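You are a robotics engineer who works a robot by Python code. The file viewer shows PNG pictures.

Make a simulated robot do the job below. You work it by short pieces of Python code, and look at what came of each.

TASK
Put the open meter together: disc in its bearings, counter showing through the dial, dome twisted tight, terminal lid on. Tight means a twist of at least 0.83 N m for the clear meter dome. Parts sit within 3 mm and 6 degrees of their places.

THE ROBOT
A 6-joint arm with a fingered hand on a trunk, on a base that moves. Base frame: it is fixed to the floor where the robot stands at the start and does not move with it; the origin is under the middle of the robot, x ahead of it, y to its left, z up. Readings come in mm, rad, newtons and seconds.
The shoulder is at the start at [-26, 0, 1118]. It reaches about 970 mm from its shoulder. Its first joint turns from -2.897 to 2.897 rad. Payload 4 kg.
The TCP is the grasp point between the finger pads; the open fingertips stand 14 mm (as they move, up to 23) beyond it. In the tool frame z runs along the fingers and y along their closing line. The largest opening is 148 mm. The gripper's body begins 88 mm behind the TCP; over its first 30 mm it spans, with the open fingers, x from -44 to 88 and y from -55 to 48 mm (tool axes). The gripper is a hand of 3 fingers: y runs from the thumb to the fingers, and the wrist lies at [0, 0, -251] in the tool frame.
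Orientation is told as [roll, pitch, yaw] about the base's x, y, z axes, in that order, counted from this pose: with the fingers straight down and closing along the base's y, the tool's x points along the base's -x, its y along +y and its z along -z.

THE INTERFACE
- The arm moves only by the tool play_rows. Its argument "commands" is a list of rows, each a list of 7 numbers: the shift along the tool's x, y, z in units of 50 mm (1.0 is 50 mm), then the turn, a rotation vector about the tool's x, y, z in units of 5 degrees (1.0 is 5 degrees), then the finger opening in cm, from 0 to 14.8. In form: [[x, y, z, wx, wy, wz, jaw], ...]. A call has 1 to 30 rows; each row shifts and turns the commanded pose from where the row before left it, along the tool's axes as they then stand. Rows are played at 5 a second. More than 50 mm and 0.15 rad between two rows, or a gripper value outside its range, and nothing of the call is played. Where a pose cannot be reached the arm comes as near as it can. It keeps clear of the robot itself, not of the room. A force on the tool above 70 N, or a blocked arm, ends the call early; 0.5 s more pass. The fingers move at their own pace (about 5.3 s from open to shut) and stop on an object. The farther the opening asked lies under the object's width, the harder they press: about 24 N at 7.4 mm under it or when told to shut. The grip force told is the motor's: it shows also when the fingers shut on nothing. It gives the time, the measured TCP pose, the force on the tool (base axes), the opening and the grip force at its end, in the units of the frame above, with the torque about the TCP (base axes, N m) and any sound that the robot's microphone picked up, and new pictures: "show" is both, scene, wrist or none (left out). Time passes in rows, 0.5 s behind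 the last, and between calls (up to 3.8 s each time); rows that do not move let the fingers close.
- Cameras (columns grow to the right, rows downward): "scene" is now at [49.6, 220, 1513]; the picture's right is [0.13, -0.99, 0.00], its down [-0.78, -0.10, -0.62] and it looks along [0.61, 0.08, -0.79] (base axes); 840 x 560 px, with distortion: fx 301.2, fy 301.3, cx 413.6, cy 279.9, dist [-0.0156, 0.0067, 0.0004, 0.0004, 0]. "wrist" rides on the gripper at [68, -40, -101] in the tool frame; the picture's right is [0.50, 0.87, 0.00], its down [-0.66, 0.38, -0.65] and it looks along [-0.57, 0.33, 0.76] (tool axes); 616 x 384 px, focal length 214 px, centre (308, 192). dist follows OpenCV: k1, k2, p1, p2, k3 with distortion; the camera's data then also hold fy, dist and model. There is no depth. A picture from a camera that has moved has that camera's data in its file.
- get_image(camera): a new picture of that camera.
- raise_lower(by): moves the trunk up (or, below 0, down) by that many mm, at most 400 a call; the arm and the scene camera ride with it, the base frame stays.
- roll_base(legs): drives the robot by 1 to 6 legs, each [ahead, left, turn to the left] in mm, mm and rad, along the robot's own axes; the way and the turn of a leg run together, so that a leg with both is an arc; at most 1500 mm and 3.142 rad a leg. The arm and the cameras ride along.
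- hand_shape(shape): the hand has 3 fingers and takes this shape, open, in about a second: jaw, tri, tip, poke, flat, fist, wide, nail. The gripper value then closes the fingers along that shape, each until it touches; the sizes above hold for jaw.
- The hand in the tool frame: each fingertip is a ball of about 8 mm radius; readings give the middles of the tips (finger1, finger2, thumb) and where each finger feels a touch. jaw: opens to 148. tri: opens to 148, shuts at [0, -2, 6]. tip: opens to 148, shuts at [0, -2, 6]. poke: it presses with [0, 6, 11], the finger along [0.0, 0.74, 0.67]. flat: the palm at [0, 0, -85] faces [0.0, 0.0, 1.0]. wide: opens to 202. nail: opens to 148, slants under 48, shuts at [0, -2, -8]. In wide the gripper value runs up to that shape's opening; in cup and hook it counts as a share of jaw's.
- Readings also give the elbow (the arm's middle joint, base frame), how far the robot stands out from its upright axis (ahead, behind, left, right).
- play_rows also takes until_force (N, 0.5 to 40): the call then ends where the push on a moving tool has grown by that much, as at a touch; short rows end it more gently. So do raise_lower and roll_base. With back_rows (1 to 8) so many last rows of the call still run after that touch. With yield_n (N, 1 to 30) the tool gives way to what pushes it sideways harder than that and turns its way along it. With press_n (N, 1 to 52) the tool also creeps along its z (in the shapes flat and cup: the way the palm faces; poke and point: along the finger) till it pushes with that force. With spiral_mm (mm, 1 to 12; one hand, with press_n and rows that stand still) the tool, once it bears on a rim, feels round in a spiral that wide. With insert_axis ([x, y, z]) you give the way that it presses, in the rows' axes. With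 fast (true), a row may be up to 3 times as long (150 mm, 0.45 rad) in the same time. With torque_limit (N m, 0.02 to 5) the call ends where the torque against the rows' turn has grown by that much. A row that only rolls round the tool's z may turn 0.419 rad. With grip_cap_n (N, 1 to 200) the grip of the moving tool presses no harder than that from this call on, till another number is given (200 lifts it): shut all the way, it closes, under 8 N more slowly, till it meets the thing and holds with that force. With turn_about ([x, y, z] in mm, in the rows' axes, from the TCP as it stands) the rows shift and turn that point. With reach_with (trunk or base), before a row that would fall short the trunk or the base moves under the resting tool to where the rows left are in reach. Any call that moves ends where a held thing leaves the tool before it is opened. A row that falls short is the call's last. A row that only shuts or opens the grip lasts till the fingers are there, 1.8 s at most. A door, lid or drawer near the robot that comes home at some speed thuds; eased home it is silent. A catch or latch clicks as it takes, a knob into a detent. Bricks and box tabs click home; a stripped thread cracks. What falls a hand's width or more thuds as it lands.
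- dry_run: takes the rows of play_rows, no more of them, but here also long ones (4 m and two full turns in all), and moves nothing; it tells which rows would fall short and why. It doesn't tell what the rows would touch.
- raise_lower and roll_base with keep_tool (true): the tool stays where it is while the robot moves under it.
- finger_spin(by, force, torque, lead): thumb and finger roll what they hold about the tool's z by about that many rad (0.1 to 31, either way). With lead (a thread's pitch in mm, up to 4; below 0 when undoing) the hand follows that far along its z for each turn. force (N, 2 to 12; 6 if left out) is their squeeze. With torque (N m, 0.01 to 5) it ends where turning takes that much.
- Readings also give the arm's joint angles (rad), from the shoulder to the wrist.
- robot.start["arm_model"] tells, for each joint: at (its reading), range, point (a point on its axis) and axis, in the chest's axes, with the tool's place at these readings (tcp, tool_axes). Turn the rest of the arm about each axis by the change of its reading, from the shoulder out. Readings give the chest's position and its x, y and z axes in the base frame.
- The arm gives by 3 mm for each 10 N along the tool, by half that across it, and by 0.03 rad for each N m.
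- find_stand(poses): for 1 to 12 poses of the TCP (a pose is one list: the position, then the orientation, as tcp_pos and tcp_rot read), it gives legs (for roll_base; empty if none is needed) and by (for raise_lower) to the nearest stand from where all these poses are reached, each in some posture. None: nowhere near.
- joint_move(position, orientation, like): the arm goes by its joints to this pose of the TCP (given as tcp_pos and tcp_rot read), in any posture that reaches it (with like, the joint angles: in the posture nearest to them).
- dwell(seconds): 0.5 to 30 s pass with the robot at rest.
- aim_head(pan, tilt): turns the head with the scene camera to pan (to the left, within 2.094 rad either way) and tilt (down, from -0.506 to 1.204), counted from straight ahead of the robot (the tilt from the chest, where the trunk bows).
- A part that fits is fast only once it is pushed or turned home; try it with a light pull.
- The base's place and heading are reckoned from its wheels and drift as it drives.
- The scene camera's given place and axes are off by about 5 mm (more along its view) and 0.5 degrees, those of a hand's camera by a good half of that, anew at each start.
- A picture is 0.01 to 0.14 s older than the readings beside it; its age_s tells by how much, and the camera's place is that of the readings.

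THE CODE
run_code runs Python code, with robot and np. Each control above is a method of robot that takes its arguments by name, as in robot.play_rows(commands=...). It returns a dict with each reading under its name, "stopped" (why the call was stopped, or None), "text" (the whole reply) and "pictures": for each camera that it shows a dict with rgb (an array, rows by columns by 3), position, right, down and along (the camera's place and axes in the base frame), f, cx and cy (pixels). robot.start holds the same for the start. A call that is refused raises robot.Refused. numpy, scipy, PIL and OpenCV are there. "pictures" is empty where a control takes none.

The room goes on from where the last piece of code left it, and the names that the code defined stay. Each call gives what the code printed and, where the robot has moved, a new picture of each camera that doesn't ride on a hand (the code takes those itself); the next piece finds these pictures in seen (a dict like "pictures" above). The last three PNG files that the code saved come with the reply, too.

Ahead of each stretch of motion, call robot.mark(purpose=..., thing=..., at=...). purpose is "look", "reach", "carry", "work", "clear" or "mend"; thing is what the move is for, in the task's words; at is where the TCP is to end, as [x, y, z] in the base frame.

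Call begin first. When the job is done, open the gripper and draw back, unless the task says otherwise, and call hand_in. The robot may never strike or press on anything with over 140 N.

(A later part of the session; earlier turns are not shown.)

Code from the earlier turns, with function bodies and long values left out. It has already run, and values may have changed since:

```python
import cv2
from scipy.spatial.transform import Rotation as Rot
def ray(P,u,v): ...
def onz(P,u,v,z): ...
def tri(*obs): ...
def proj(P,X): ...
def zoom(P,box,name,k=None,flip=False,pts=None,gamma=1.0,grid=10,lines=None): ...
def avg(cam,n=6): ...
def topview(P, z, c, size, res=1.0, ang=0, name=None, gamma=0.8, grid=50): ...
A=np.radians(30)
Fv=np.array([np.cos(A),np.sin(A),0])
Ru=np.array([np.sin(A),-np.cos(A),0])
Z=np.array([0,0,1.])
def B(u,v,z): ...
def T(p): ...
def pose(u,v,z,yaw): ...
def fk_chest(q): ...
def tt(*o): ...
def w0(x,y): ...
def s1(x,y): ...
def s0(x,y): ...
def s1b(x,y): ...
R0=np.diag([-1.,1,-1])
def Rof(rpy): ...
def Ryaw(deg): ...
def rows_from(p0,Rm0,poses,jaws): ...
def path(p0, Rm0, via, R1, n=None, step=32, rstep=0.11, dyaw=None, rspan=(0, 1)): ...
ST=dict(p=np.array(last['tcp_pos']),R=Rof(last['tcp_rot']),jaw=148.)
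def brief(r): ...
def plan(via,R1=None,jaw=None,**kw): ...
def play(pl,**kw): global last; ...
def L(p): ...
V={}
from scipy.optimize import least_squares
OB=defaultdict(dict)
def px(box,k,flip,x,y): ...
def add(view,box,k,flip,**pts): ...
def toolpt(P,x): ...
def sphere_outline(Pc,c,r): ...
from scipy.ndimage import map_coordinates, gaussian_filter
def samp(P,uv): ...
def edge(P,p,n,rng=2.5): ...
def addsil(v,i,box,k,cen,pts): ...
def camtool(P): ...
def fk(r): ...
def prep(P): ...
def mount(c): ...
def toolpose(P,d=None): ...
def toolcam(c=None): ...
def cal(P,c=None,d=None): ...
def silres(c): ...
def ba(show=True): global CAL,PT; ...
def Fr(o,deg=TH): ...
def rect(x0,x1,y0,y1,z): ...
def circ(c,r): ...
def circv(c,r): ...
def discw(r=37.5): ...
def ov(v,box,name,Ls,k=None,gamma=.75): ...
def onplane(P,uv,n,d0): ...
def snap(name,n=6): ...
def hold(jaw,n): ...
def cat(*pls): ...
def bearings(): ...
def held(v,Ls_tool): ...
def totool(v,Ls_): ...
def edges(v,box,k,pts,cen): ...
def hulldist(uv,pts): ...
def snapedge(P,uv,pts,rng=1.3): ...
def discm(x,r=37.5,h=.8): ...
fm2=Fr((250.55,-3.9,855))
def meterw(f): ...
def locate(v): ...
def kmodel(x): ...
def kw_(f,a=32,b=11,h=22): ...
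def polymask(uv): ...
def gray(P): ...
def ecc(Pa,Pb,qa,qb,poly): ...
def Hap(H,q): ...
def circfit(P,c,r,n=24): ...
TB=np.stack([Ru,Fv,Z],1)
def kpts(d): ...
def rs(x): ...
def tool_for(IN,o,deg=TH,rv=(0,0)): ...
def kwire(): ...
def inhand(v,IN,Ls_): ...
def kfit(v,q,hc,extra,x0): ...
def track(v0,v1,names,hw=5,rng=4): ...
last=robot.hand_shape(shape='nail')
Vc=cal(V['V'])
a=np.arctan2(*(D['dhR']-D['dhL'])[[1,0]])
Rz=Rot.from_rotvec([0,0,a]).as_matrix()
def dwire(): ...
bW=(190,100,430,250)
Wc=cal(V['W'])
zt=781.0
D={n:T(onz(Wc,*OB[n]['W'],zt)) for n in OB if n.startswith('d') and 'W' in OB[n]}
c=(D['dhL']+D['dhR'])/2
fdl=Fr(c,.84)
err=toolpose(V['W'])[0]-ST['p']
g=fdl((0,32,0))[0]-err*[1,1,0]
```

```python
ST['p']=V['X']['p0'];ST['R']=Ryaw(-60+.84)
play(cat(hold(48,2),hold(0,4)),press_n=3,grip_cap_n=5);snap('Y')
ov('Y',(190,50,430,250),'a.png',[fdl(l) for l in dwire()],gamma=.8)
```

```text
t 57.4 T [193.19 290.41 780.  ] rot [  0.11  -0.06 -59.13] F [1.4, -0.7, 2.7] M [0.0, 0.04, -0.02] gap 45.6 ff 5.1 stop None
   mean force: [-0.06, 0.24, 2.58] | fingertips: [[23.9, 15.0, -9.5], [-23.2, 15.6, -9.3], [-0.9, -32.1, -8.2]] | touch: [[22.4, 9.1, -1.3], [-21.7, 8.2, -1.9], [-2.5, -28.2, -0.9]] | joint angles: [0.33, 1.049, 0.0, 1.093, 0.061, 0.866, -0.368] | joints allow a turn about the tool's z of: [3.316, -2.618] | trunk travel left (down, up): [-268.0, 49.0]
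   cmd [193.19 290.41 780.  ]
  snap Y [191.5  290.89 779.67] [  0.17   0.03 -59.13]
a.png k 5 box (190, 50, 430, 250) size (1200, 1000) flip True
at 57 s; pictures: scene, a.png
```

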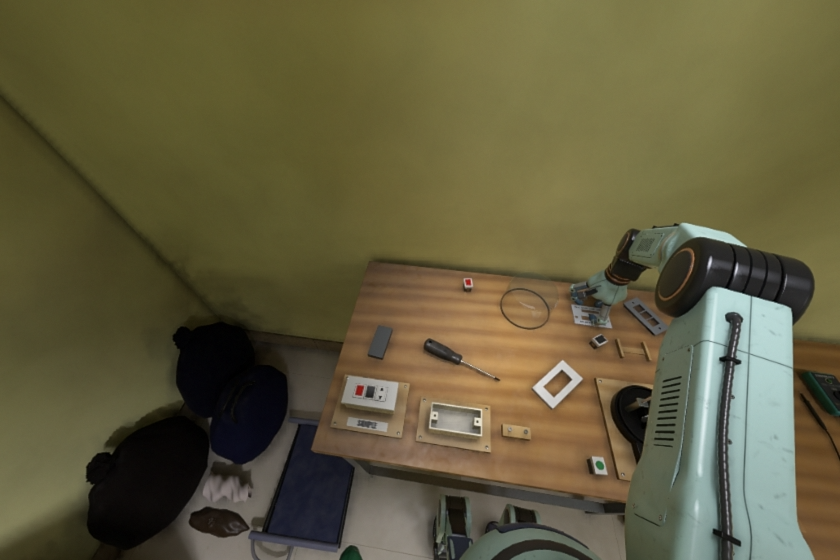

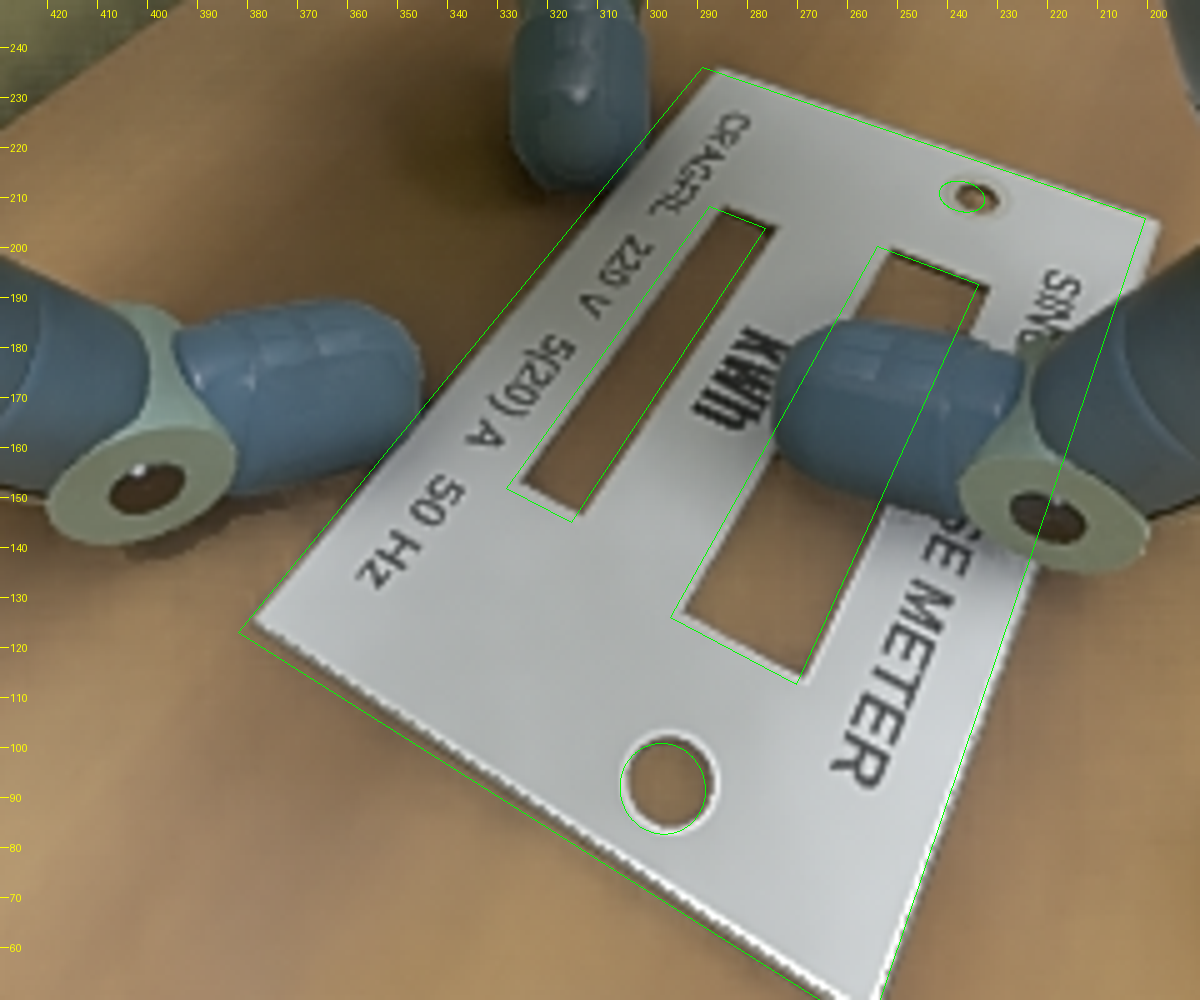

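```python
ST['p']=V['Y']['p0'];ST['R']=Ryaw(-60+.84)
robot.mark(purpose='carry',thing='dial',at=L(B(251,-22,884)))
play(plan([ST['p']+8*Z],n=3));snap('Z')
dz=V['Z']['p0']-V['Y']['p0']
ov('Z',(190,30,430,250),'a.png',[fdl(l)+dz for l in dwire()],gamma=.8)
```

```text
t 58.3 T [191.84 291.08 785.4 ] rot [  0.23  -0.06 -59.13] F [-0.4, 1.3, -1.0] M [-0.01, -0.01, 0.02] gap 44.5 ff 5.1 stop None
   fingertips: [[24.0, 13.5, -9.1], [-23.5, 14.0, -9.1], [0.7, -33.1, -7.7]] | touch: [[22.5, 8.0, -0.5], [-21.6, 8.2, -1.8], [-2.3, -28.0, -0.9]] | joint angles: [0.33, 1.035, 0.0, 1.101, 0.061, 0.871, -0.368] | joints allow a turn about the tool's z of: [3.316, -2.618] | trunk travel left (down, up): [-268.0, 49.0]
   cmd [191.5  290.89 787.67]
  snap Z [190.95 290.62 785.86] [  0.25  -0.06 -59.16]
a.png k 4 box (190, 30, 430, 250) size (960, 880) flip True
at 58 s; pictures: scene, a.png
```

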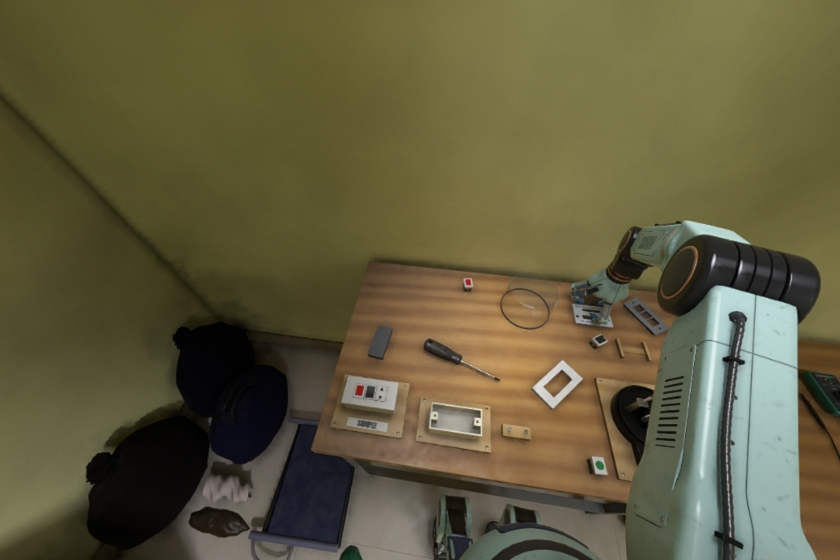

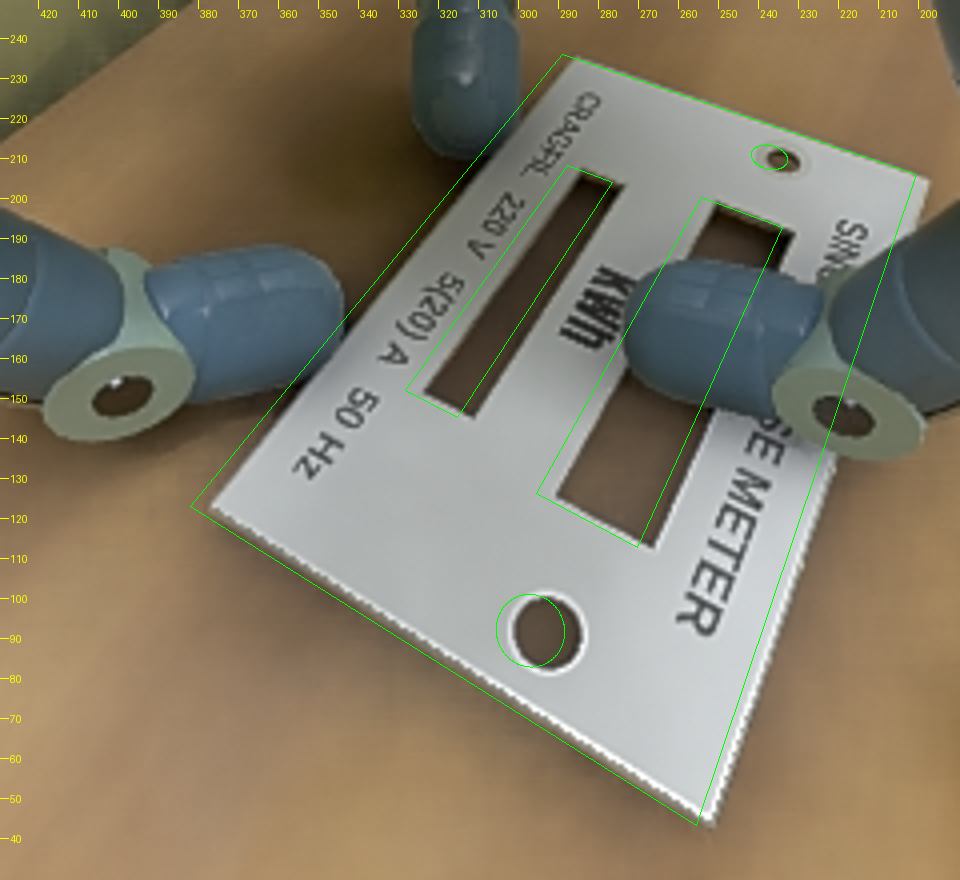

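```python
DQ=np.array([(-49.7,41.7,0),(-49.7,-21.8,0),(49.7,-21.8,0),(49.7,41.7,0)])
def dedges(d):
    a,y0,y1,wa,wb,sa,s0,s1,rL,rR=d;P=[];N=[]
    def seg(p,q,n,k):
        for t in np.linspace(.1,.9,k): P.append(np.r_[np.array(p)*(1-t)+np.array(q)*t,0]);N.append(np.r_[n,0])
    for (x,ya,yb,s,k) in((a,y0,y1,1,24),(wa,-wb,wb,-1,12),(sa,s0,s1,-1,12)):
        seg((-x,ya),(x,ya),(0,-s),k);seg((-x,yb),(x,yb),(0,s),k);seg((-x,ya),(-x,yb),(-s,0),k if s>0 else 3);seg((x,ya),(x,yb),(s,0),k if s>0 else 3)
    for x,r in((-42,rL),(42,rR)):
        for t in np.arange(12)*np.pi/6: P.append([x+r*np.cos(t),r*np.sin(t),0]);N.append([-np.cos(t),-np.sin(t),0])
    return np.array(P),np.array(N)
DD=np.array([49.8,-21.8,41.7,28,6.5,24,20,28,3.7,2.9])
def dfit(v,IN,free=False,rngs=(5,2.5,1.5)):
    global DD
    P=V[v];Pc=toolcam();t0,Rm0=IN
    for rng in rngs:
        X,N=dedges(DD);uv=proj(Pc,t0+X@Rm0.T);Tg=np.cross(N,Z);tg=proj(Pc,t0+(X+Tg*.1)@Rm0.T)-uv;n=np.stack([-tg[:,1],tg[:,0]],1);n/=np.linalg.norm(n,axis=1)[:,None]
        n*=np.sign(((proj(Pc,t0+(X+N*.1)@Rm0.T)-uv)*n).sum(1))[:,None]
        ts=np.arange(-rng-1,rng+1.01,.1);E=[];ok=[]
        for p,q in zip(uv,n):
            a=samp(P,p+ts[:,None]*q).min(1);g=-np.gradient(gaussian_filter(a,5,mode='nearest'));g[:10]=0;g[-10:]=0;i=np.argmax(g);e=p+ts[i]*q
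            ci=samp(P,(e-1.5*q)[None])[0];co=samp(P,(e+2*q)[None])[0]
            E.append(e);ok.append(g[i]>1 and abs(ci[0]-ci[2])<.13*ci[1] and ci[1]>80 and co[2]<co[0]+6)
        E=np.array(E);ok=np.array(ok)
        def rs(x):
            Xx=dedges(x[6:])[0] if free else X
            return ((proj(Pc,t0+x[:3]+Xx@(Rm0@Rot.from_rotvec(np.radians(x[3:6])).as_matrix()).T)-E)*n).sum(1)[ok]
        s=least_squares(rs,np.r_[np.zeros(6),DD] if free else np.zeros(6),loss='cauchy',f_scale=.4 if rng<3 else 1.5)
        t0=t0+s.x[:3];Rm0=Rm0@Rot.from_rotvec(np.radians(s.x[3:6])).as_matrix()
        if free: DD=s.x[6:]
    print('dfit',v,ok.sum(),'mad',round(np.median(abs(s.fun)),2),'t',t0,'rot',np.degrees(Rot.from_matrix(R0@Rm0).as_rotvec()),DD if free else '','holes',T(inhand(v,(t0,Rm0),[[(-42,0,0),(42,0,0)]])[0]).round(2).tolist())
    return t0,Rm0
def IN_of(v,o,deg):
    p,Rt=toolpose(V[v]);return Rt.T@(B(*o)-p),Rt.T@TB@Rot.from_rotvec(np.radians([0,0,deg])).as_matrix()
cD=T(fdl((0,0,0))[0])
dfit('V',IN_of('V',cD,.84),True);dfit('X',IN_of('X',cD,.84),True);dfit('W',IN_of('W',cD,.84))
DIN=dfit('Y',IN_of('Y',cD,.84));DIN=dfit('Z',DIN)
p,Rt=tool_for(DIN,(250.4,9.7,901),180+1.0);print(T(p),np.degrees(Rot.from_matrix(Rt@R0).as_euler('xyz')))
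robot.mark(purpose='carry',thing='dial',at=L(p-17*Z))
play(plan([ST['p']+40*Z],n=6));snap('Z2');DIN=dfit('Z2',DIN)
p,Rt=tool_for(DIN,(250.9,10.2,903),180+1.0)
pl=plan([B(195,270,935),p+45*Z,p],Rt,n=30,dyaw=-180,rspan=(0,.92));print(np.abs(pl[0]).max(0))
print(robot.dry_run(commands=pl[0])['text'])
```

```text
dfit V 180 mad 0.09 t [ -2.24 -21.19  60.36] rot [ 0.69  0.42 -0.44] [ 49.55 -21.69  41.33  27.87   6.32  23.93  19.98  27.72   3.59   2.77] holes [[151.21, 258.34, 781.44], [235.2, 259.6, 780.84]]
dfit X 153 mad 0.1 t [ -2.28 -32.16  -0.57] rot [-0.27 -0.06  0.02] [ 49.55 -21.66  41.56  27.88   6.39  23.92  20.05  27.93   3.73   2.7 ] holes [[151.61, 258.05, 780.12], [235.6, 259.29, 780.29]]
dfit W 159 mad 0.1 t [  1.51 -33.11  20.9 ] rot [-0.22 -0.04 -0.01]  holes [[151.42, 258.41, 780.72], [235.42, 259.6, 780.81]]
dfit Y 152 mad 0.1 t [ -2.06 -32.92  -1.29] rot [-0.18 -0.07 -1.07]  holes [[152.06, 258.15, 780.83], [236.06, 257.85, 780.9]]
dfit Z 153 mad 0.11 t [ -2.13 -33.82  -0.87] rot [ 0.27  0.08 -0.35]  holes [[151.57, 256.47, 786.6], [235.57, 257.19, 786.57]]
[253.32 -24.05 899.97] [ -0.27  -0.08 121.35]
t 59.8 T [191.57 291.   826.3 ] rot [  0.23  -0.06 -59.13] F [0.3, -0.3, 0.4] M [0.02, 0.03, -0.01] gap 44.5 ff 5.2 stop None
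   fingertips: [[24.0, 13.5, -9.1], [-23.5, 14.0, -9.1], [0.7, -33.1, -7.7]] | touch: [[22.7, 7.6, -1.3], [-21.5, 8.2, -0.8], [-1.7, -28.9, -1.3]] | joint angles: [0.333, 0.962, 0.0, 1.126, 0.059, 0.92, -0.368] | joints allow a turn about the tool's z of: [3.316, -2.618] | trunk travel left (down, up): [-268.0, 49.0]
   cmd [191.5  290.89 827.67]
  snap Z2 [191.13 290.64 825.97] [  0.2   -0.01 -59.19]
dfit Z2 148 mad 0.1 t [ -2.22 -33.8   -0.62] rot [ 0.29 -0.12 -0.34]  holes [[151.82, 256.52, 826.38], [235.82, 257.21, 826.57]]
[0.32 0.31 0.26 0.   0.01 1.62 0.  ]
every row is in reach
fingertips at the last pose, as now bent (base frame): [[658.0, 140.0, 910.0], [633.0, 180.0, 910.0], [685.0, 185.0, 909.0]]
at 60 s; pictures: scene
```

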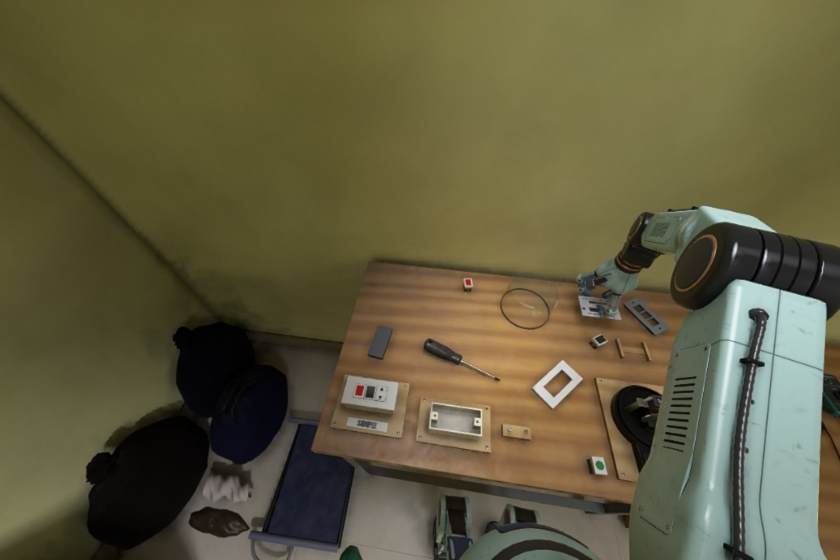

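```python
play(pl);snap('AA');DIN=dfit('AA',DIN)
ov('AA',(150,20,450,260),'a.png',meterw(fm2)[-4:]+inhand('AA',DIN,dwire()),gamma=.8)
zoom(V['AA'],(0,0,616,384),'b.png',flip=True,grid=50,gamma=.7,pts=proj(cal(V['AA']),[B(*PT[n]) for n in PT if n[0] in'st']))
V['s']=avg('scene');ov('s',(600,365,740,465),'c.png',inhand('AA',DIN,dwire()),k=9)
```

```text
t 66.2 T [253.98 -22.5  900.7 ] rot [ -0.4    0.11 121.52] F [0.3, 0.4, -0.2] M [0.02, 0.03, 0.0] gap 45.2 ff 4.7 stop None
   fingertips: [[24.0, 13.5, -9.1], [-23.7, 14.2, -9.5], [0.7, -33.1, -7.7]] | touch: [[23.3, 8.1, -1.4], [-22.7, 6.9, -0.4], [-2.0, -28.2, -0.4]] | joint angles: [0.749, 0.358, 0.0, 2.176, 0.204, 0.506, 2.206] | joints allow a turn about the tool's z of: [0.698, -5.236] | trunk travel left (down, up): [-268.0, 49.0]
   cmd [253.91 -23.54 902.21]
  snap AA [253.37 -22.79 900.77] [ -0.43   0.11 121.46]
dfit AA 134 mad 0.29 t [ -1.36 -34.15  -1.88] rot [-1.5   0.69 -0.65]  holes [[293.13, 11.88, 903.48], [209.15, 10.71, 902.34]]
a.png k 4 box (150, 20, 450, 260) size (1200, 960) flip True
b.png k 2 box (0, 0, 616, 384) size (1232, 768) flip True
noise 1.081249675845368
c.png k 9 box (600, 365, 740, 465) size (1260, 900) flip False
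at 66 s; pictures: scene, a.png, b.png, c.png
```

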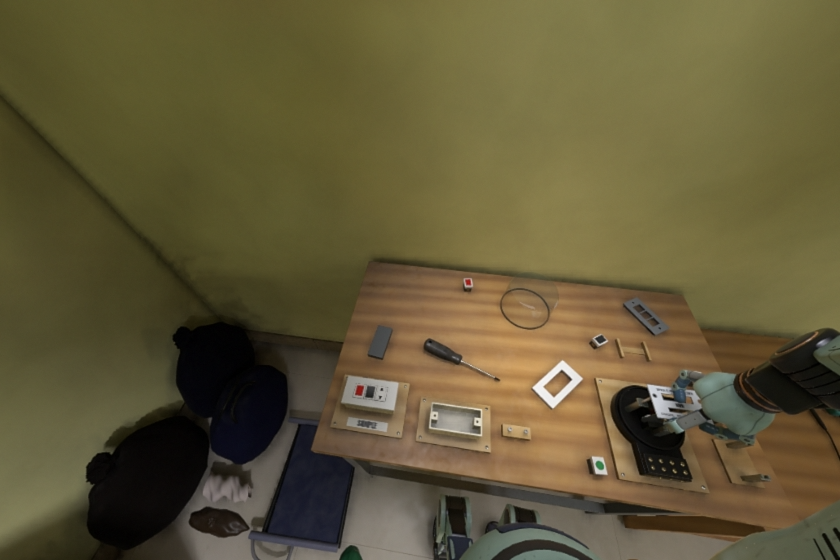

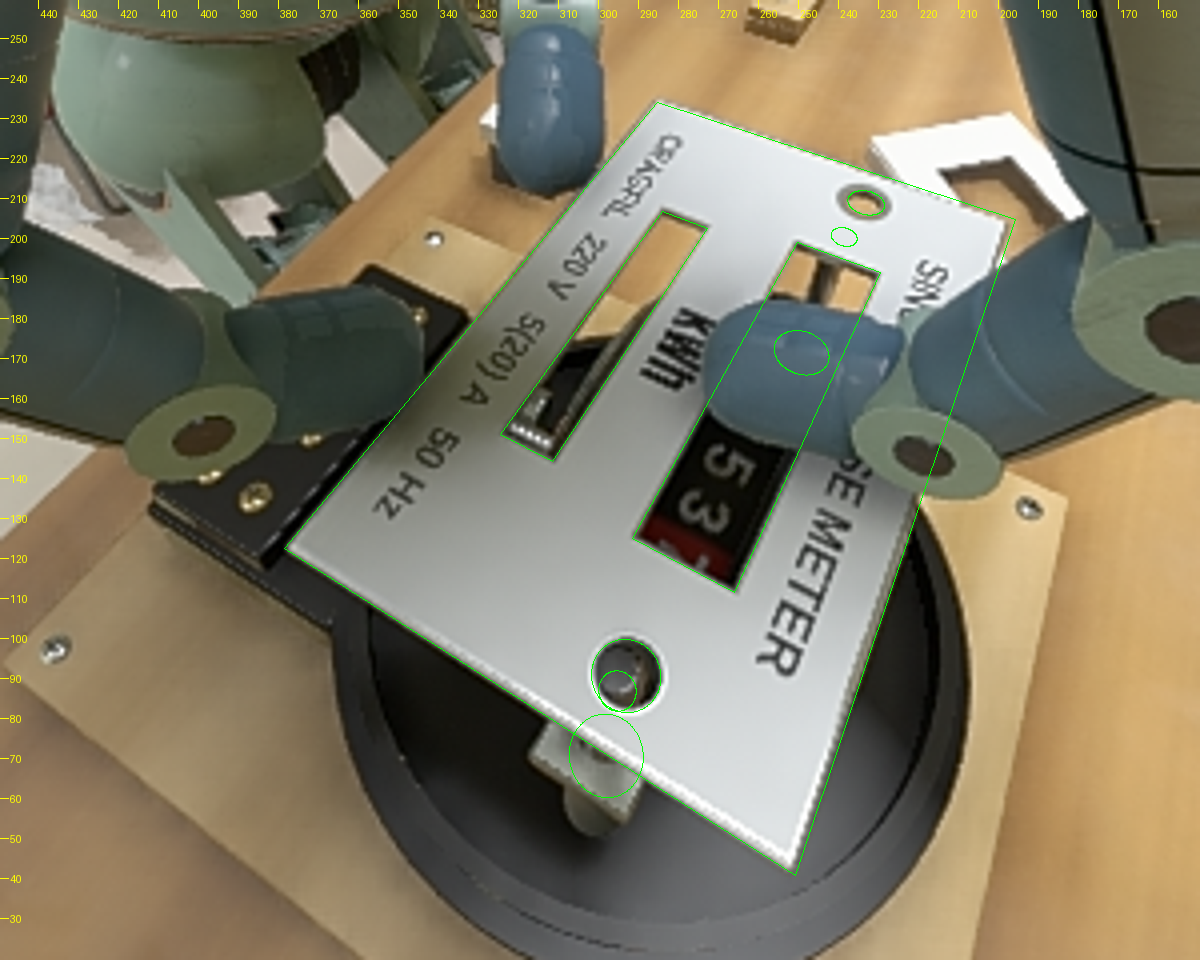

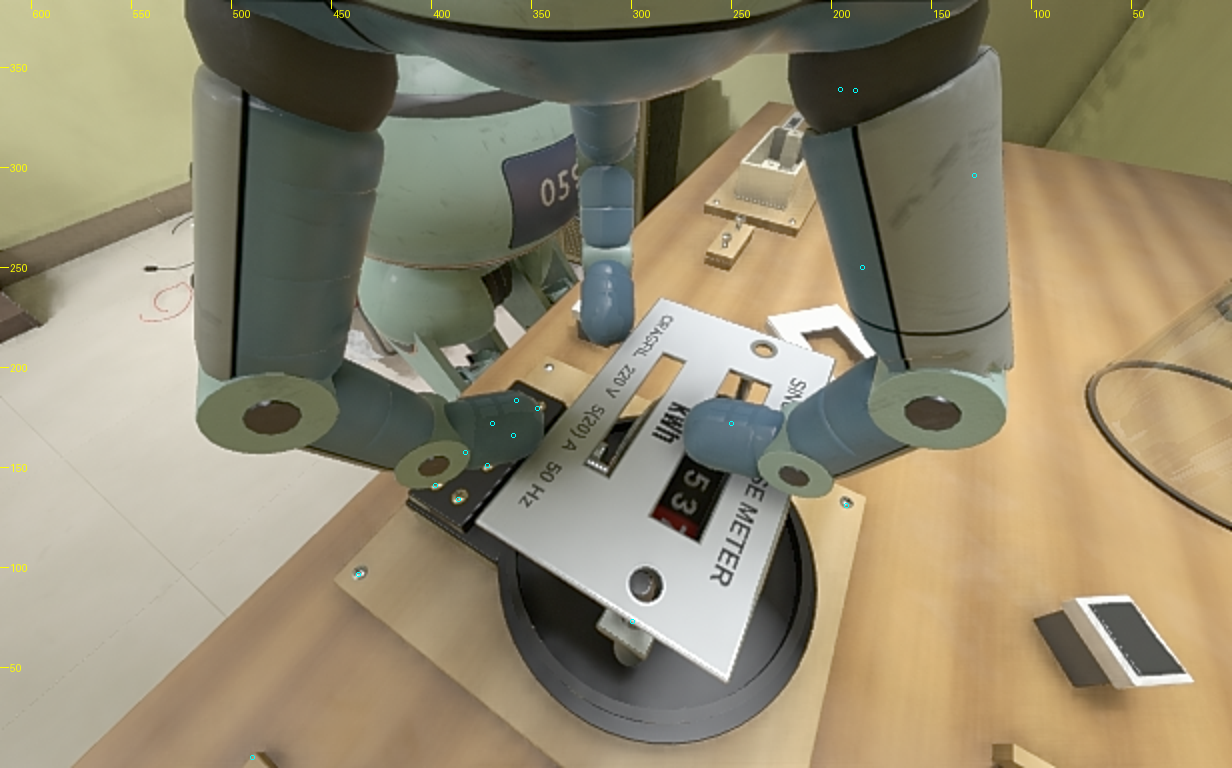

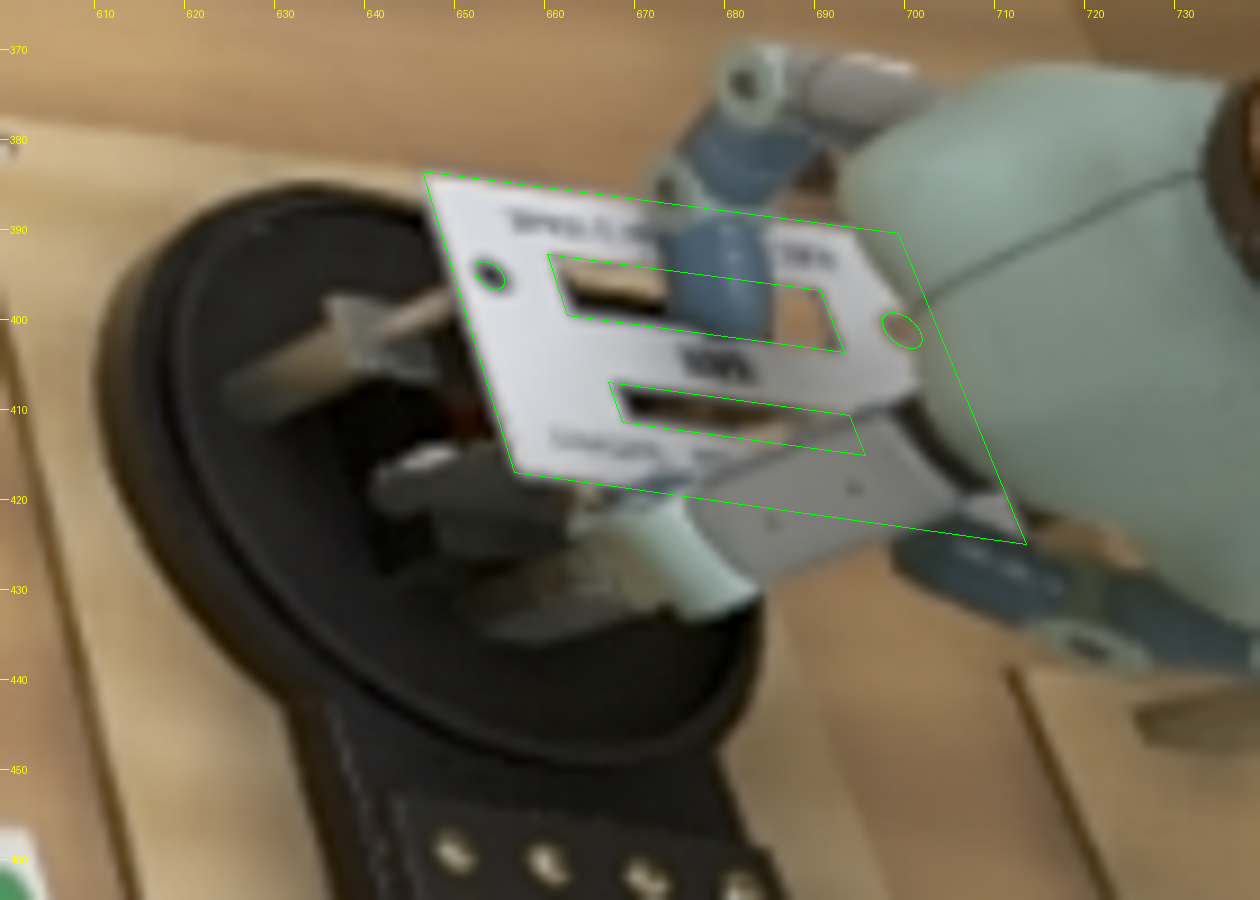

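```python
bA=(150,20,450,260)
add('AA',bA,4,True,sBR=None or (1029,508)) if False else None
for n in('sBL','sBR','sFR','t4','t3','t8','t1'): print(n,proj(cal(V['AA']),B(*PT[n])))
add('AA',bA,4,True,sBL=(1029,508),sFR=(55,650),t4=(255,497),sFL=(434,239))
add('S',(585,365,795,505),6,False,sFL=(229,657))
def shift(v0,v1,a,hw=7,rng=3):
    gx,gy=np.meshgrid(np.arange(-hw,hw+1.),np.arange(-hw,hw+1.))
    f=lambda v:(lambda g:gaussian_filter(g,.6)-gaussian_filter(g,2))(np.log(gray(V[v])+10));ga,gb=f(v0),f(v1)
    t=map_coordinates(ga,[a[1]+gy,a[0]+gx],order=3);t=(t-t.mean())/t.std();best=(-1,np.array(a,float))
    from scipy.ndimage import spline_filter
    gb=spline_filter(gb)
    for st,rg in((1,rng),(.1,.7)):
        c=best[1]
        for dx in np.arange(-rg,rg+.01,st):
            for dy in np.arange(-rg,rg+.01,st):
                w=map_coordinates(gb,[c[1]+dy+gy,c[0]+dx+gx],order=3,prefilter=False);sc=((w-w.mean())/(w.std()+1e-6)*t).mean()
                if sc>best[0]: best=(sc,c+[dx,dy])
    return best[1]-a,best[0]
DIN2=dfit('Z2',DIN)
TX=np.array([(-36,34,0),(-18,34,0),(-8,34,0),(8,34,0),(28,34,0),(2,13,0),(-27,-14,0),(-17,-14,0),(30,-14,0)],float)
def dtrack(v0,IN,v1):
    uv=proj(toolcam(),IN[0]+TX@IN[1].T);sh=[shift(v0,v1,a,4) for a in uv];print([(d.round(1).tolist(),round(float(s),2)) for d,s in sh])
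    u2=uv+np.array([d for d,s in sh]);w=np.array([s>.75 for d,s in sh])
    s=least_squares(lambda x:np.r_[(proj(toolcam(),IN[0]+x[:3]+TX@(IN[1]@Rot.from_rotvec(np.radians(x[3:])).as_matrix()).T)-u2)[w].ravel()/.15,x/np.array([2,2,.5,.7,.7,2])],np.zeros(6),loss='soft_l1');print('moved',s.x)
    return IN[0]+s.x[:3],IN[1]@Rot.from_rotvec(np.radians(s.x[3:])).as_matrix()
DIN=dtrack('Z2',DIN2,'AA')
zoom(V['AA'],(270,45,330,110),'a.png',k=15,flip=True,gamma=.6)
zoom(V['AA'],(215,170,275,225),'b.png',k=16,flip=True,gamma=1)
```

```text
sBL [[192.02 130.57]]
sBR [[238.07 -59.76]]
sFR [[436.21  96.34]]
t4 [[386.45 133.77]]
t3 [[371.88 150.58]]
t8 [[397.58 140.81]]
t1 [[346.88 179.01]]
dfit Z2 148 mad 0.11 t [ -2.22 -33.8   -0.61] rot [ 0.32 -0.13 -0.33]  holes [[151.83, 256.52, 826.37], [235.82, 257.22, 826.57]]
[([-0.1, 0.1], 1.0), ([-0.2, 0.0], 0.99), ([-0.1, 0.0], 0.98), ([-0.1, -0.1], 0.96), ([-0.1, 0.1], 0.87), ([0.0, -0.1], 0.98), ([0.0, -0.1], 1.0), ([0.0, -0.1], 0.99), ([-0.2, -0.4], 0.88)]
moved [-0.01 -0.06  0.11  0.11  0.05 -0.08]
a.png k 15 box (270, 45, 330, 110) size (900, 975) flip True
b.png k 16 box (215, 170, 275, 225) size (960, 880) flip True
at 66 s; pictures: a.png, b.png
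```

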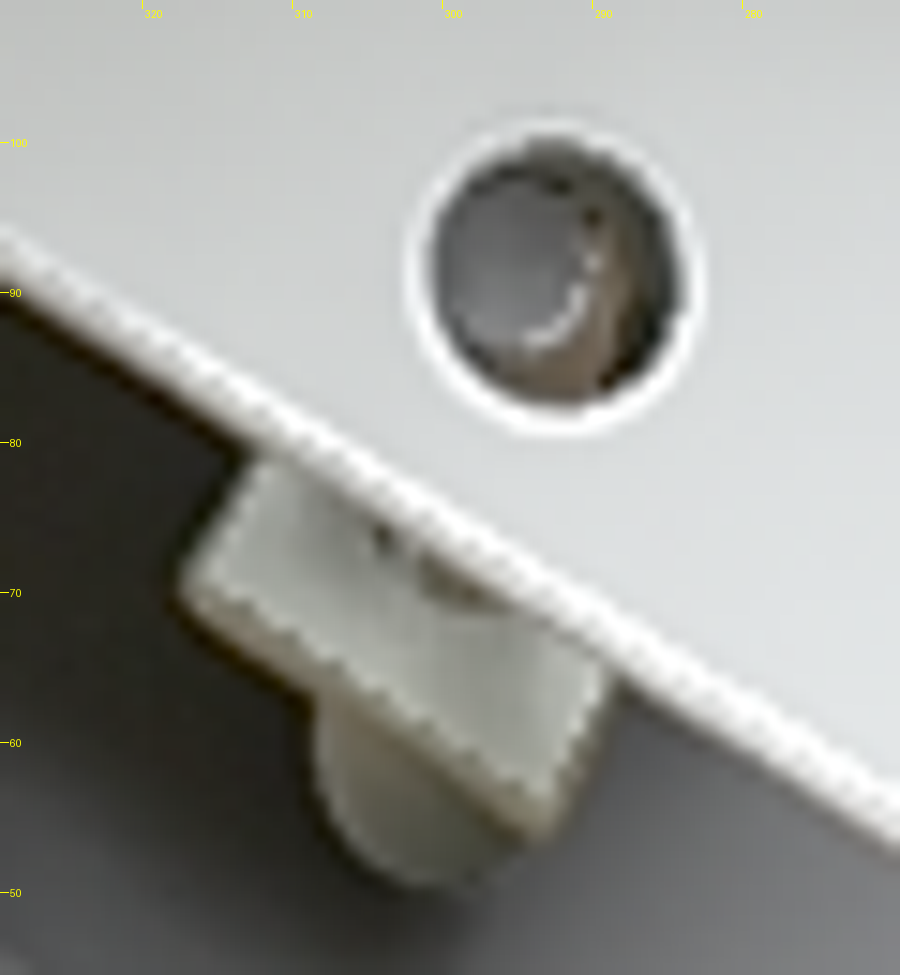

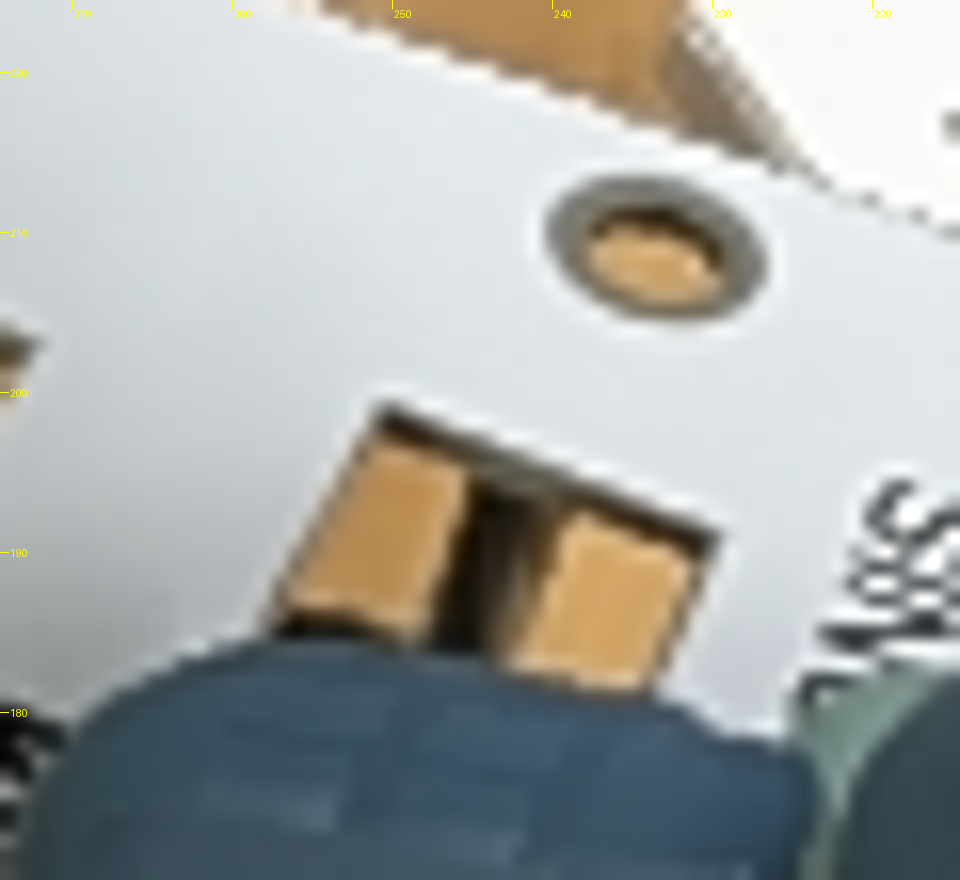

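```python
add('AA',(270,45,330,110),15,True,pinR=(516,262))
ba(('pin','sh','sB','sF','t4','dh'))
DIN2=dfit('Z2',DIN2);DIN=dtrack('Z2',DIN2,'AA')
def dholes(v): return T(inhand(v,DIN,[[(42,0,0),(-42,0,0)]])[0])
print(dholes('AA'));Ac=cal(V['AA'])
o,d=ray(Ac,*px((215,170,275,225),16,True,499,560));o=T(o);d=d@TB;print('left pin at',o+d*(208.5-o[0])/d[0])
print('right pin',T(onz(Ac,*OB['pinR']['AA'],892.8)))
h=dholes('AA');print('holes seen',T(onz(Ac,*px((270,45,330,110),15,True,555,273),h[1,2])),T(onz(Ac,*px((215,170,275,225),16,True,656,249),h[0,2]+.2)))
for v in 'QRT':
    print(v,T(onz(cal(V[v]),*dict(Q=px((315,75,375,135),14,True,409,404),R=px((315,75,375,135),14,True,398,335),T=px((230,60,390,230),5,True,217,594))[v],892.5)))
```

```text
A [ 0.11 -0.19  0.29  0.07  0.04 -0.03] [171.07  -9.87 991.52]
B [-0.29 -0.63 -0.19  0.01  0.01 -0.05] [265.51 -20.65 961.3 ]
K [ 0.04  0.12 -0.14 -0.   -0.01 -0.01] [-347.99  260.76  849.14]
O [ 0.28 -0.08 -0.01 -0.03 -0.02  0.01] [249.46  15.7  916.4 ]
P [ 0.15  0.15  0.03 -0.01 -0.    0.  ] [250.68  17.58 912.38]
Q [ 0.17  0.08 -0.04  0.   -0.01 -0.02] [250.83  14.82 912.52]
R [-0.5  -0.14 -0.34 -0.    0.01  0.01] [250.65  15.36 903.16]
T [-0.51 -0.06 -0.25  0.01 -0.   -0.  ] [250.64  15.36 903.36]
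U [ 0.47 -0.09  0.24 -0.01  0.02  0.02] [233.24  89.43 938.08]
AA [ 0.4  -0.54 -0.26  0.   -0.01 -0.04] [254.04 -22.71 900.52]
C [ 0.1   0.15  0.97  0.01 -0.03  0.03] [410.69 -55.02 905.55]
G [-0.1   0.3  -0.35  0.01  0.02  0.02] [250.34 -12.37 911.43]
H [-0.21  0.17  0.16 -0.01 -0.   -0.01] [249.58 -10.38 892.73]
V [-0.01  0.36  0.23 -0.02 -0.    0.01] [190.49 280.28 841.42]
W1 [ 0.41 -0.02  0.37 -0.01 -0.04  0.03] [-239.72   24.95 1091.25]
W [-0.52  0.45  0.03  0.    0.01  0.  ] [194.51 291.97 801.8 ]
L [ 0.04 -0.29 -0.39 -0.01  0.    0.01] [-345.1   259.59  804.15]
F [-0.15  0.09 -0.17 -0.    0.01  0.01] [420.68 -61.14 871.21]
D [ 0.01  0.04  0.12  0.01 -0.01 -0.01] [421.53 -62.34 856.56]
cal [-2.44 -0.83  0.48  0.12 -0.22  0.37  1.11 -0.45  9.3  -0.11 -0.32 -0.76 -0.62 -0.05] 
sd  [0.24 0.44 0.7  0.07 0.05 0.05 1.63 1.49 1.36 0.1  0.11 0.06 0.43 0.26] rms px 0.19914054919433513 sil 0.5564382467170822
sBL [172.56  74.32 789.37] {'A': 0.1, 'B': 0.1, 'S': 0.3, 'K': 0.7, 'O': 0.2, 'P': 0.1, 'Q': 0.1, 'R': 0.2, 'T': 0.1, 'U': 0.2, 'AA': 0.3}
sBR [324.51  76.93 789.96] {'A': 0.1, 'B': 0.1, 'S': 0.2, 'C': 0.4, 'G': 0.3, 'H': 0.3, 'V': 0.1, 'U': 0.4}
pinL [208.34   9.61 892.55] {'A': 0.1, 'B': 0.2, 'G': 0.4, 'H': 0.1, 'O': 0.6}
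pinR [291.8   10.12 894.42] {'A': 0.3, 'B': 0.3, 'S': 0.2, 'C': 0.1, 'AA': 0.1}
shL [208.14   8.7  858.92] {'A': 0.5, 'B': 0.2, 'G': 0.0, 'H': 0.3}
shR [291.51   9.75 859.35] {'A': 0.1, 'B': 0.1, 'C': 0.1}
t4 [281.85 -86.02 818.15] {'A': 0.3, 'B': 0.1, 'S': 0.1, 'G': 0.1, 'H': 0.3, 'U': 0.1, 'AA': 0.1}
sFR [ 328.36 -115.05  789.74] {'A': 0.3, 'B': 0.1, 'S': 0.2, 'U': 0.3, 'AA': 0.2}
dhL [150.92 258.16 781.96] {'A': 0.1, 'S': 0.1, 'W1': 0.3, 'V': 0.0, 'W': 0.2}
dhR [234.59 259.41 781.88] {'A': 0.2, 'B': 0.1, 'S': 0.1, 'V': 0.0, 'U': 0.4, 'W': 0.2}
gE [348.59 226.23 788.33] {'A': 1.2, 'B': 0.8, 'S': 0.5, 'C': 1.2, 'V': 0.3}
sFL [ 177.06 -117.5   790.37] {'AA': 0.0, 'S': 0.0}
dfit Z2 148 mad 0.11 t [ -1.87 -33.92  -1.02] rot [ 0.28 -0.16 -0.34]  holes [[151.47, 256.41, 826.76], [235.47, 257.09, 827.0]]
[([-0.1, 0.1], 1.0), ([-0.2, 0.0], 0.99), ([-0.1, 0.0], 0.98), ([-0.1, -0.1], 0.96), ([-0.1, 0.1], 0.87), ([0.0, -0.1], 0.98), ([0.0, -0.1], 1.0), ([0.0, -0.1], 0.99), ([-0.2, -0.4], 0.88)]
moved [-0.01 -0.06  0.11  0.11  0.05 -0.08]
[[209.32  10.47 901.68]
 [293.31  11.93 901.69]]
left pin at [208.5    8.81 879.78]
right pin [291.31  10.01 892.8 ]
holes seen [293.36  11.95 901.69] [209.57  10.55 901.88]
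Q [208.65   9.25 892.5 ]
R [208.49   9.3  892.5 ]
T [208.56   9.38 892.5 ]
at 66 s; pictures: none, as the robot has not moved
```

```python
play(plan([ST['p']-.9*Ru-1.5*Fv-1.5*Z,ST['p']-.9*Ru-1.5*Fv-4.2*Z],n=4));snap('AB')
trk=['sBL','sFR','t4','sFL'];track('AA','AB',trk);locate('AB');DIN=dtrack('Z2',DIN2,'AB');print(dholes('AB'))
zoom(V['AB'],(270,45,330,110),'a.png',k=15,flip=True,gamma=.6)
zoom(V['AB'],(215,170,275,225),'b.png',k=16,flip=True,gamma=1)
```

```text
t 67.2 T [252.87 -26.02 897.  ] rot [ -0.4    0.11 121.52] F [0.9, 0.0, -0.8] M [0.01, 0.03, 0.04] gap 45.2 ff 4.8 stop None
   fingertips: [[24.0, 13.5, -9.1], [-23.7, 14.2, -9.5], [0.7, -33.1, -7.7]] | touch: [[22.8, 7.7, -1.1], [-23.8, 6.1, -0.2], [-2.1, -28.3, 0.6]] | joint angles: [0.75, 0.365, 0.0, 2.183, 0.209, 0.494, 2.199] | joints allow a turn about the tool's z of: [0.698, -5.236] | trunk travel left (down, up): [-268.0, 49.0]
   cmd [253.01 -25.04 898.01]
  snap AB [252.98 -25.24 896.6 ] [ -0.4    0.1  121.51]
locate AB [253.48 -24.52 896.58] {'sBL': 0.3, 't4': 0.0, 'sFR': 0.1, 'sFL': 0.1}
[([-0.1, 0.1], 1.0), ([-0.2, 0.0], 0.99), ([-0.1, 0.0], 0.98), ([-0.1, -0.1], 0.96), ([-0.1, 0.1], 0.87), ([0.0, -0.1], 0.98), ([0.0, -0.1], 1.0), ([0.0, -0.1], 0.99), ([-0.2, -0.4], 0.88)]
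moved [-0.01 -0.06  0.11  0.11  0.05 -0.08]
[[208.72   8.61 897.72]
 [292.71  10.17 897.73]]
a.png k 15 box (270, 45, 330, 110) size (900, 975) flip True
b.png k 16 box (215, 170, 275, 225) size (960, 880) flip True
at 67 s; pictures: scene, a.png, b.png
```

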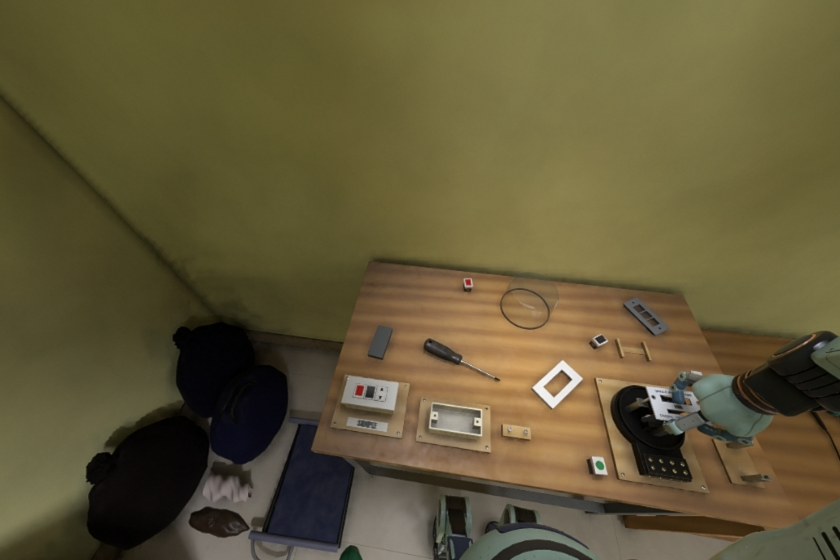

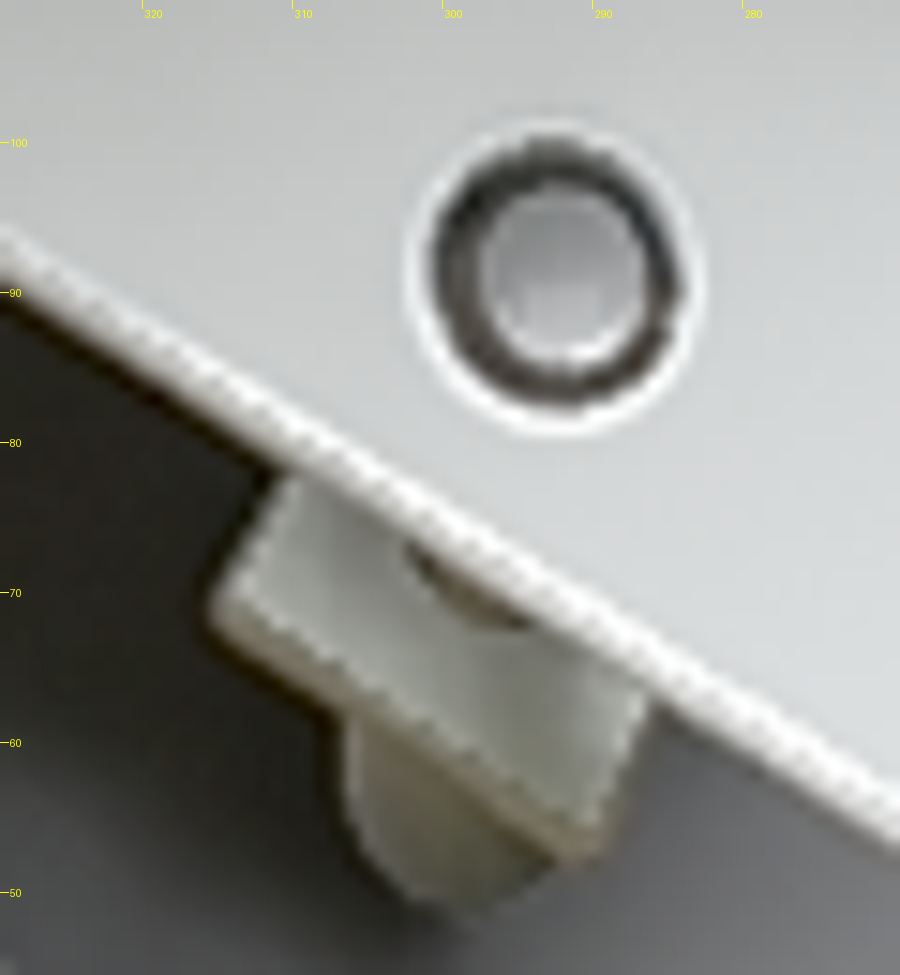

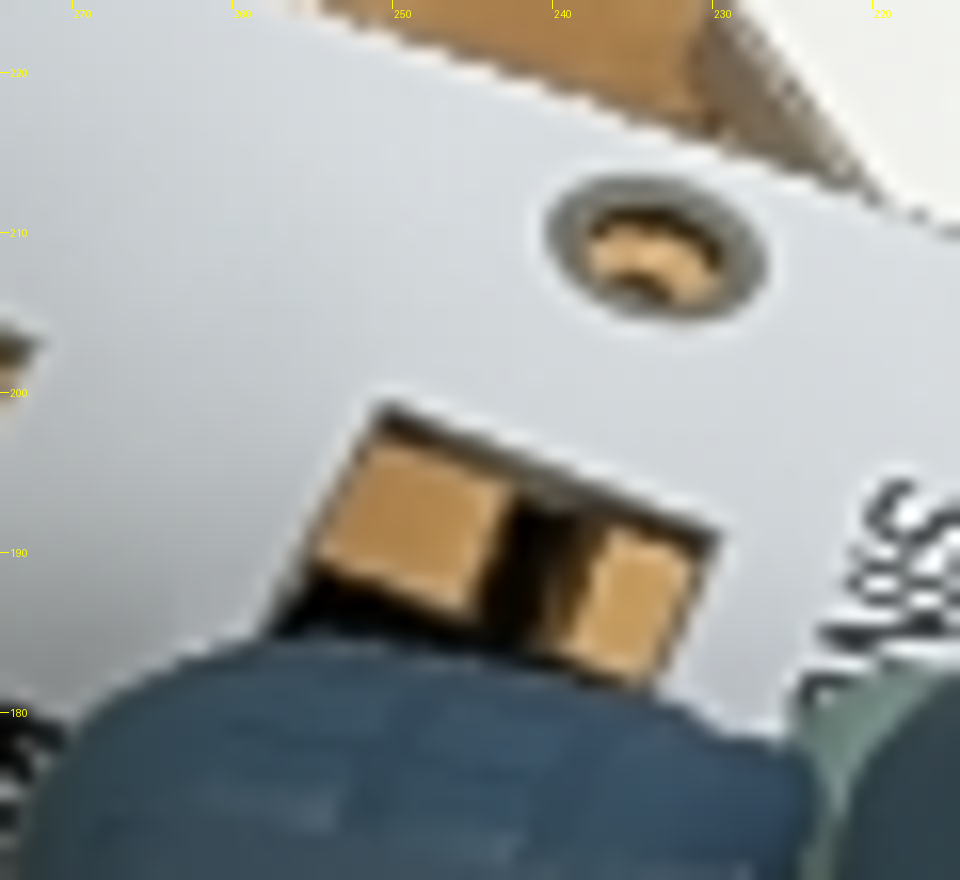

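```python
play(plan([ST['p']-.7*Ru+.1*Fv-1.5*Z,ST['p']-.7*Ru+.1*Fv-4*Z,ST['p']-.7*Ru+.1*Fv-14.5*Z],n=9),until_force=3.5);snap('AC')
track('AA','AC',trk);locate('AC');DIN=dtrack('Z2',DIN2,'AC');print(dholes('AC'))
zoom(V['AC'],(150,20,450,260),'a.png',flip=True,gamma=.9)
```

```text
t 69.2 T [252.32 -23.97 883.  ] rot [ -0.52   0.11 121.52] F [-0.1, 0.6, 4.0] M [0.09, -0.06, 0.02] gap 44.9 ff 5.0 stop None
   fingertips: [[23.8, 14.7, -7.2], [-24.9, 14.0, -7.3], [-0.5, -32.0, -7.8]] | touch: [[21.6, 7.9, -0.4], [-23.7, 8.4, -1.5], [0.2, -28.0, -0.9]] | joint angles: [0.747, 0.398, 0.0, 2.187, 0.229, 0.457, 2.182] | joints allow a turn about the tool's z of: [0.698, -5.236] | trunk travel left (down, up): [-268.0, 49.0]
   cmd [252.31 -24.94 883.51]
  snap AC [252.13 -24.67 882.85] [ -0.5    0.11 121.51]
locate AC [253.33 -24.25 882.96] {'sBL': 0.2, 't4': 0.2, 'sFR': 0.0, 'sFL': 0.2}
[([-0.6, 0.4], 0.99), ([-0.3, 0.4], 0.97), ([-0.2, 0.4], 0.93), ([0.0, 0.4], 0.88), ([0.1, 0.2], 0.67), ([-0.1, 0.9], 0.98), ([-0.9, 1.6], 0.99), ([-0.6, 1.6], 0.98), ([-0.1, 1.5], 0.86)]
moved [-0.55  0.12 -0.37 -0.68 -0.03  0.38]
[[208.03   8.33 884.69]
 [292.    10.59 884.59]]
a.png k 4 box (150, 20, 450, 260) size (1200, 960) flip True
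at 69 s; pictures: scene, a.png
```

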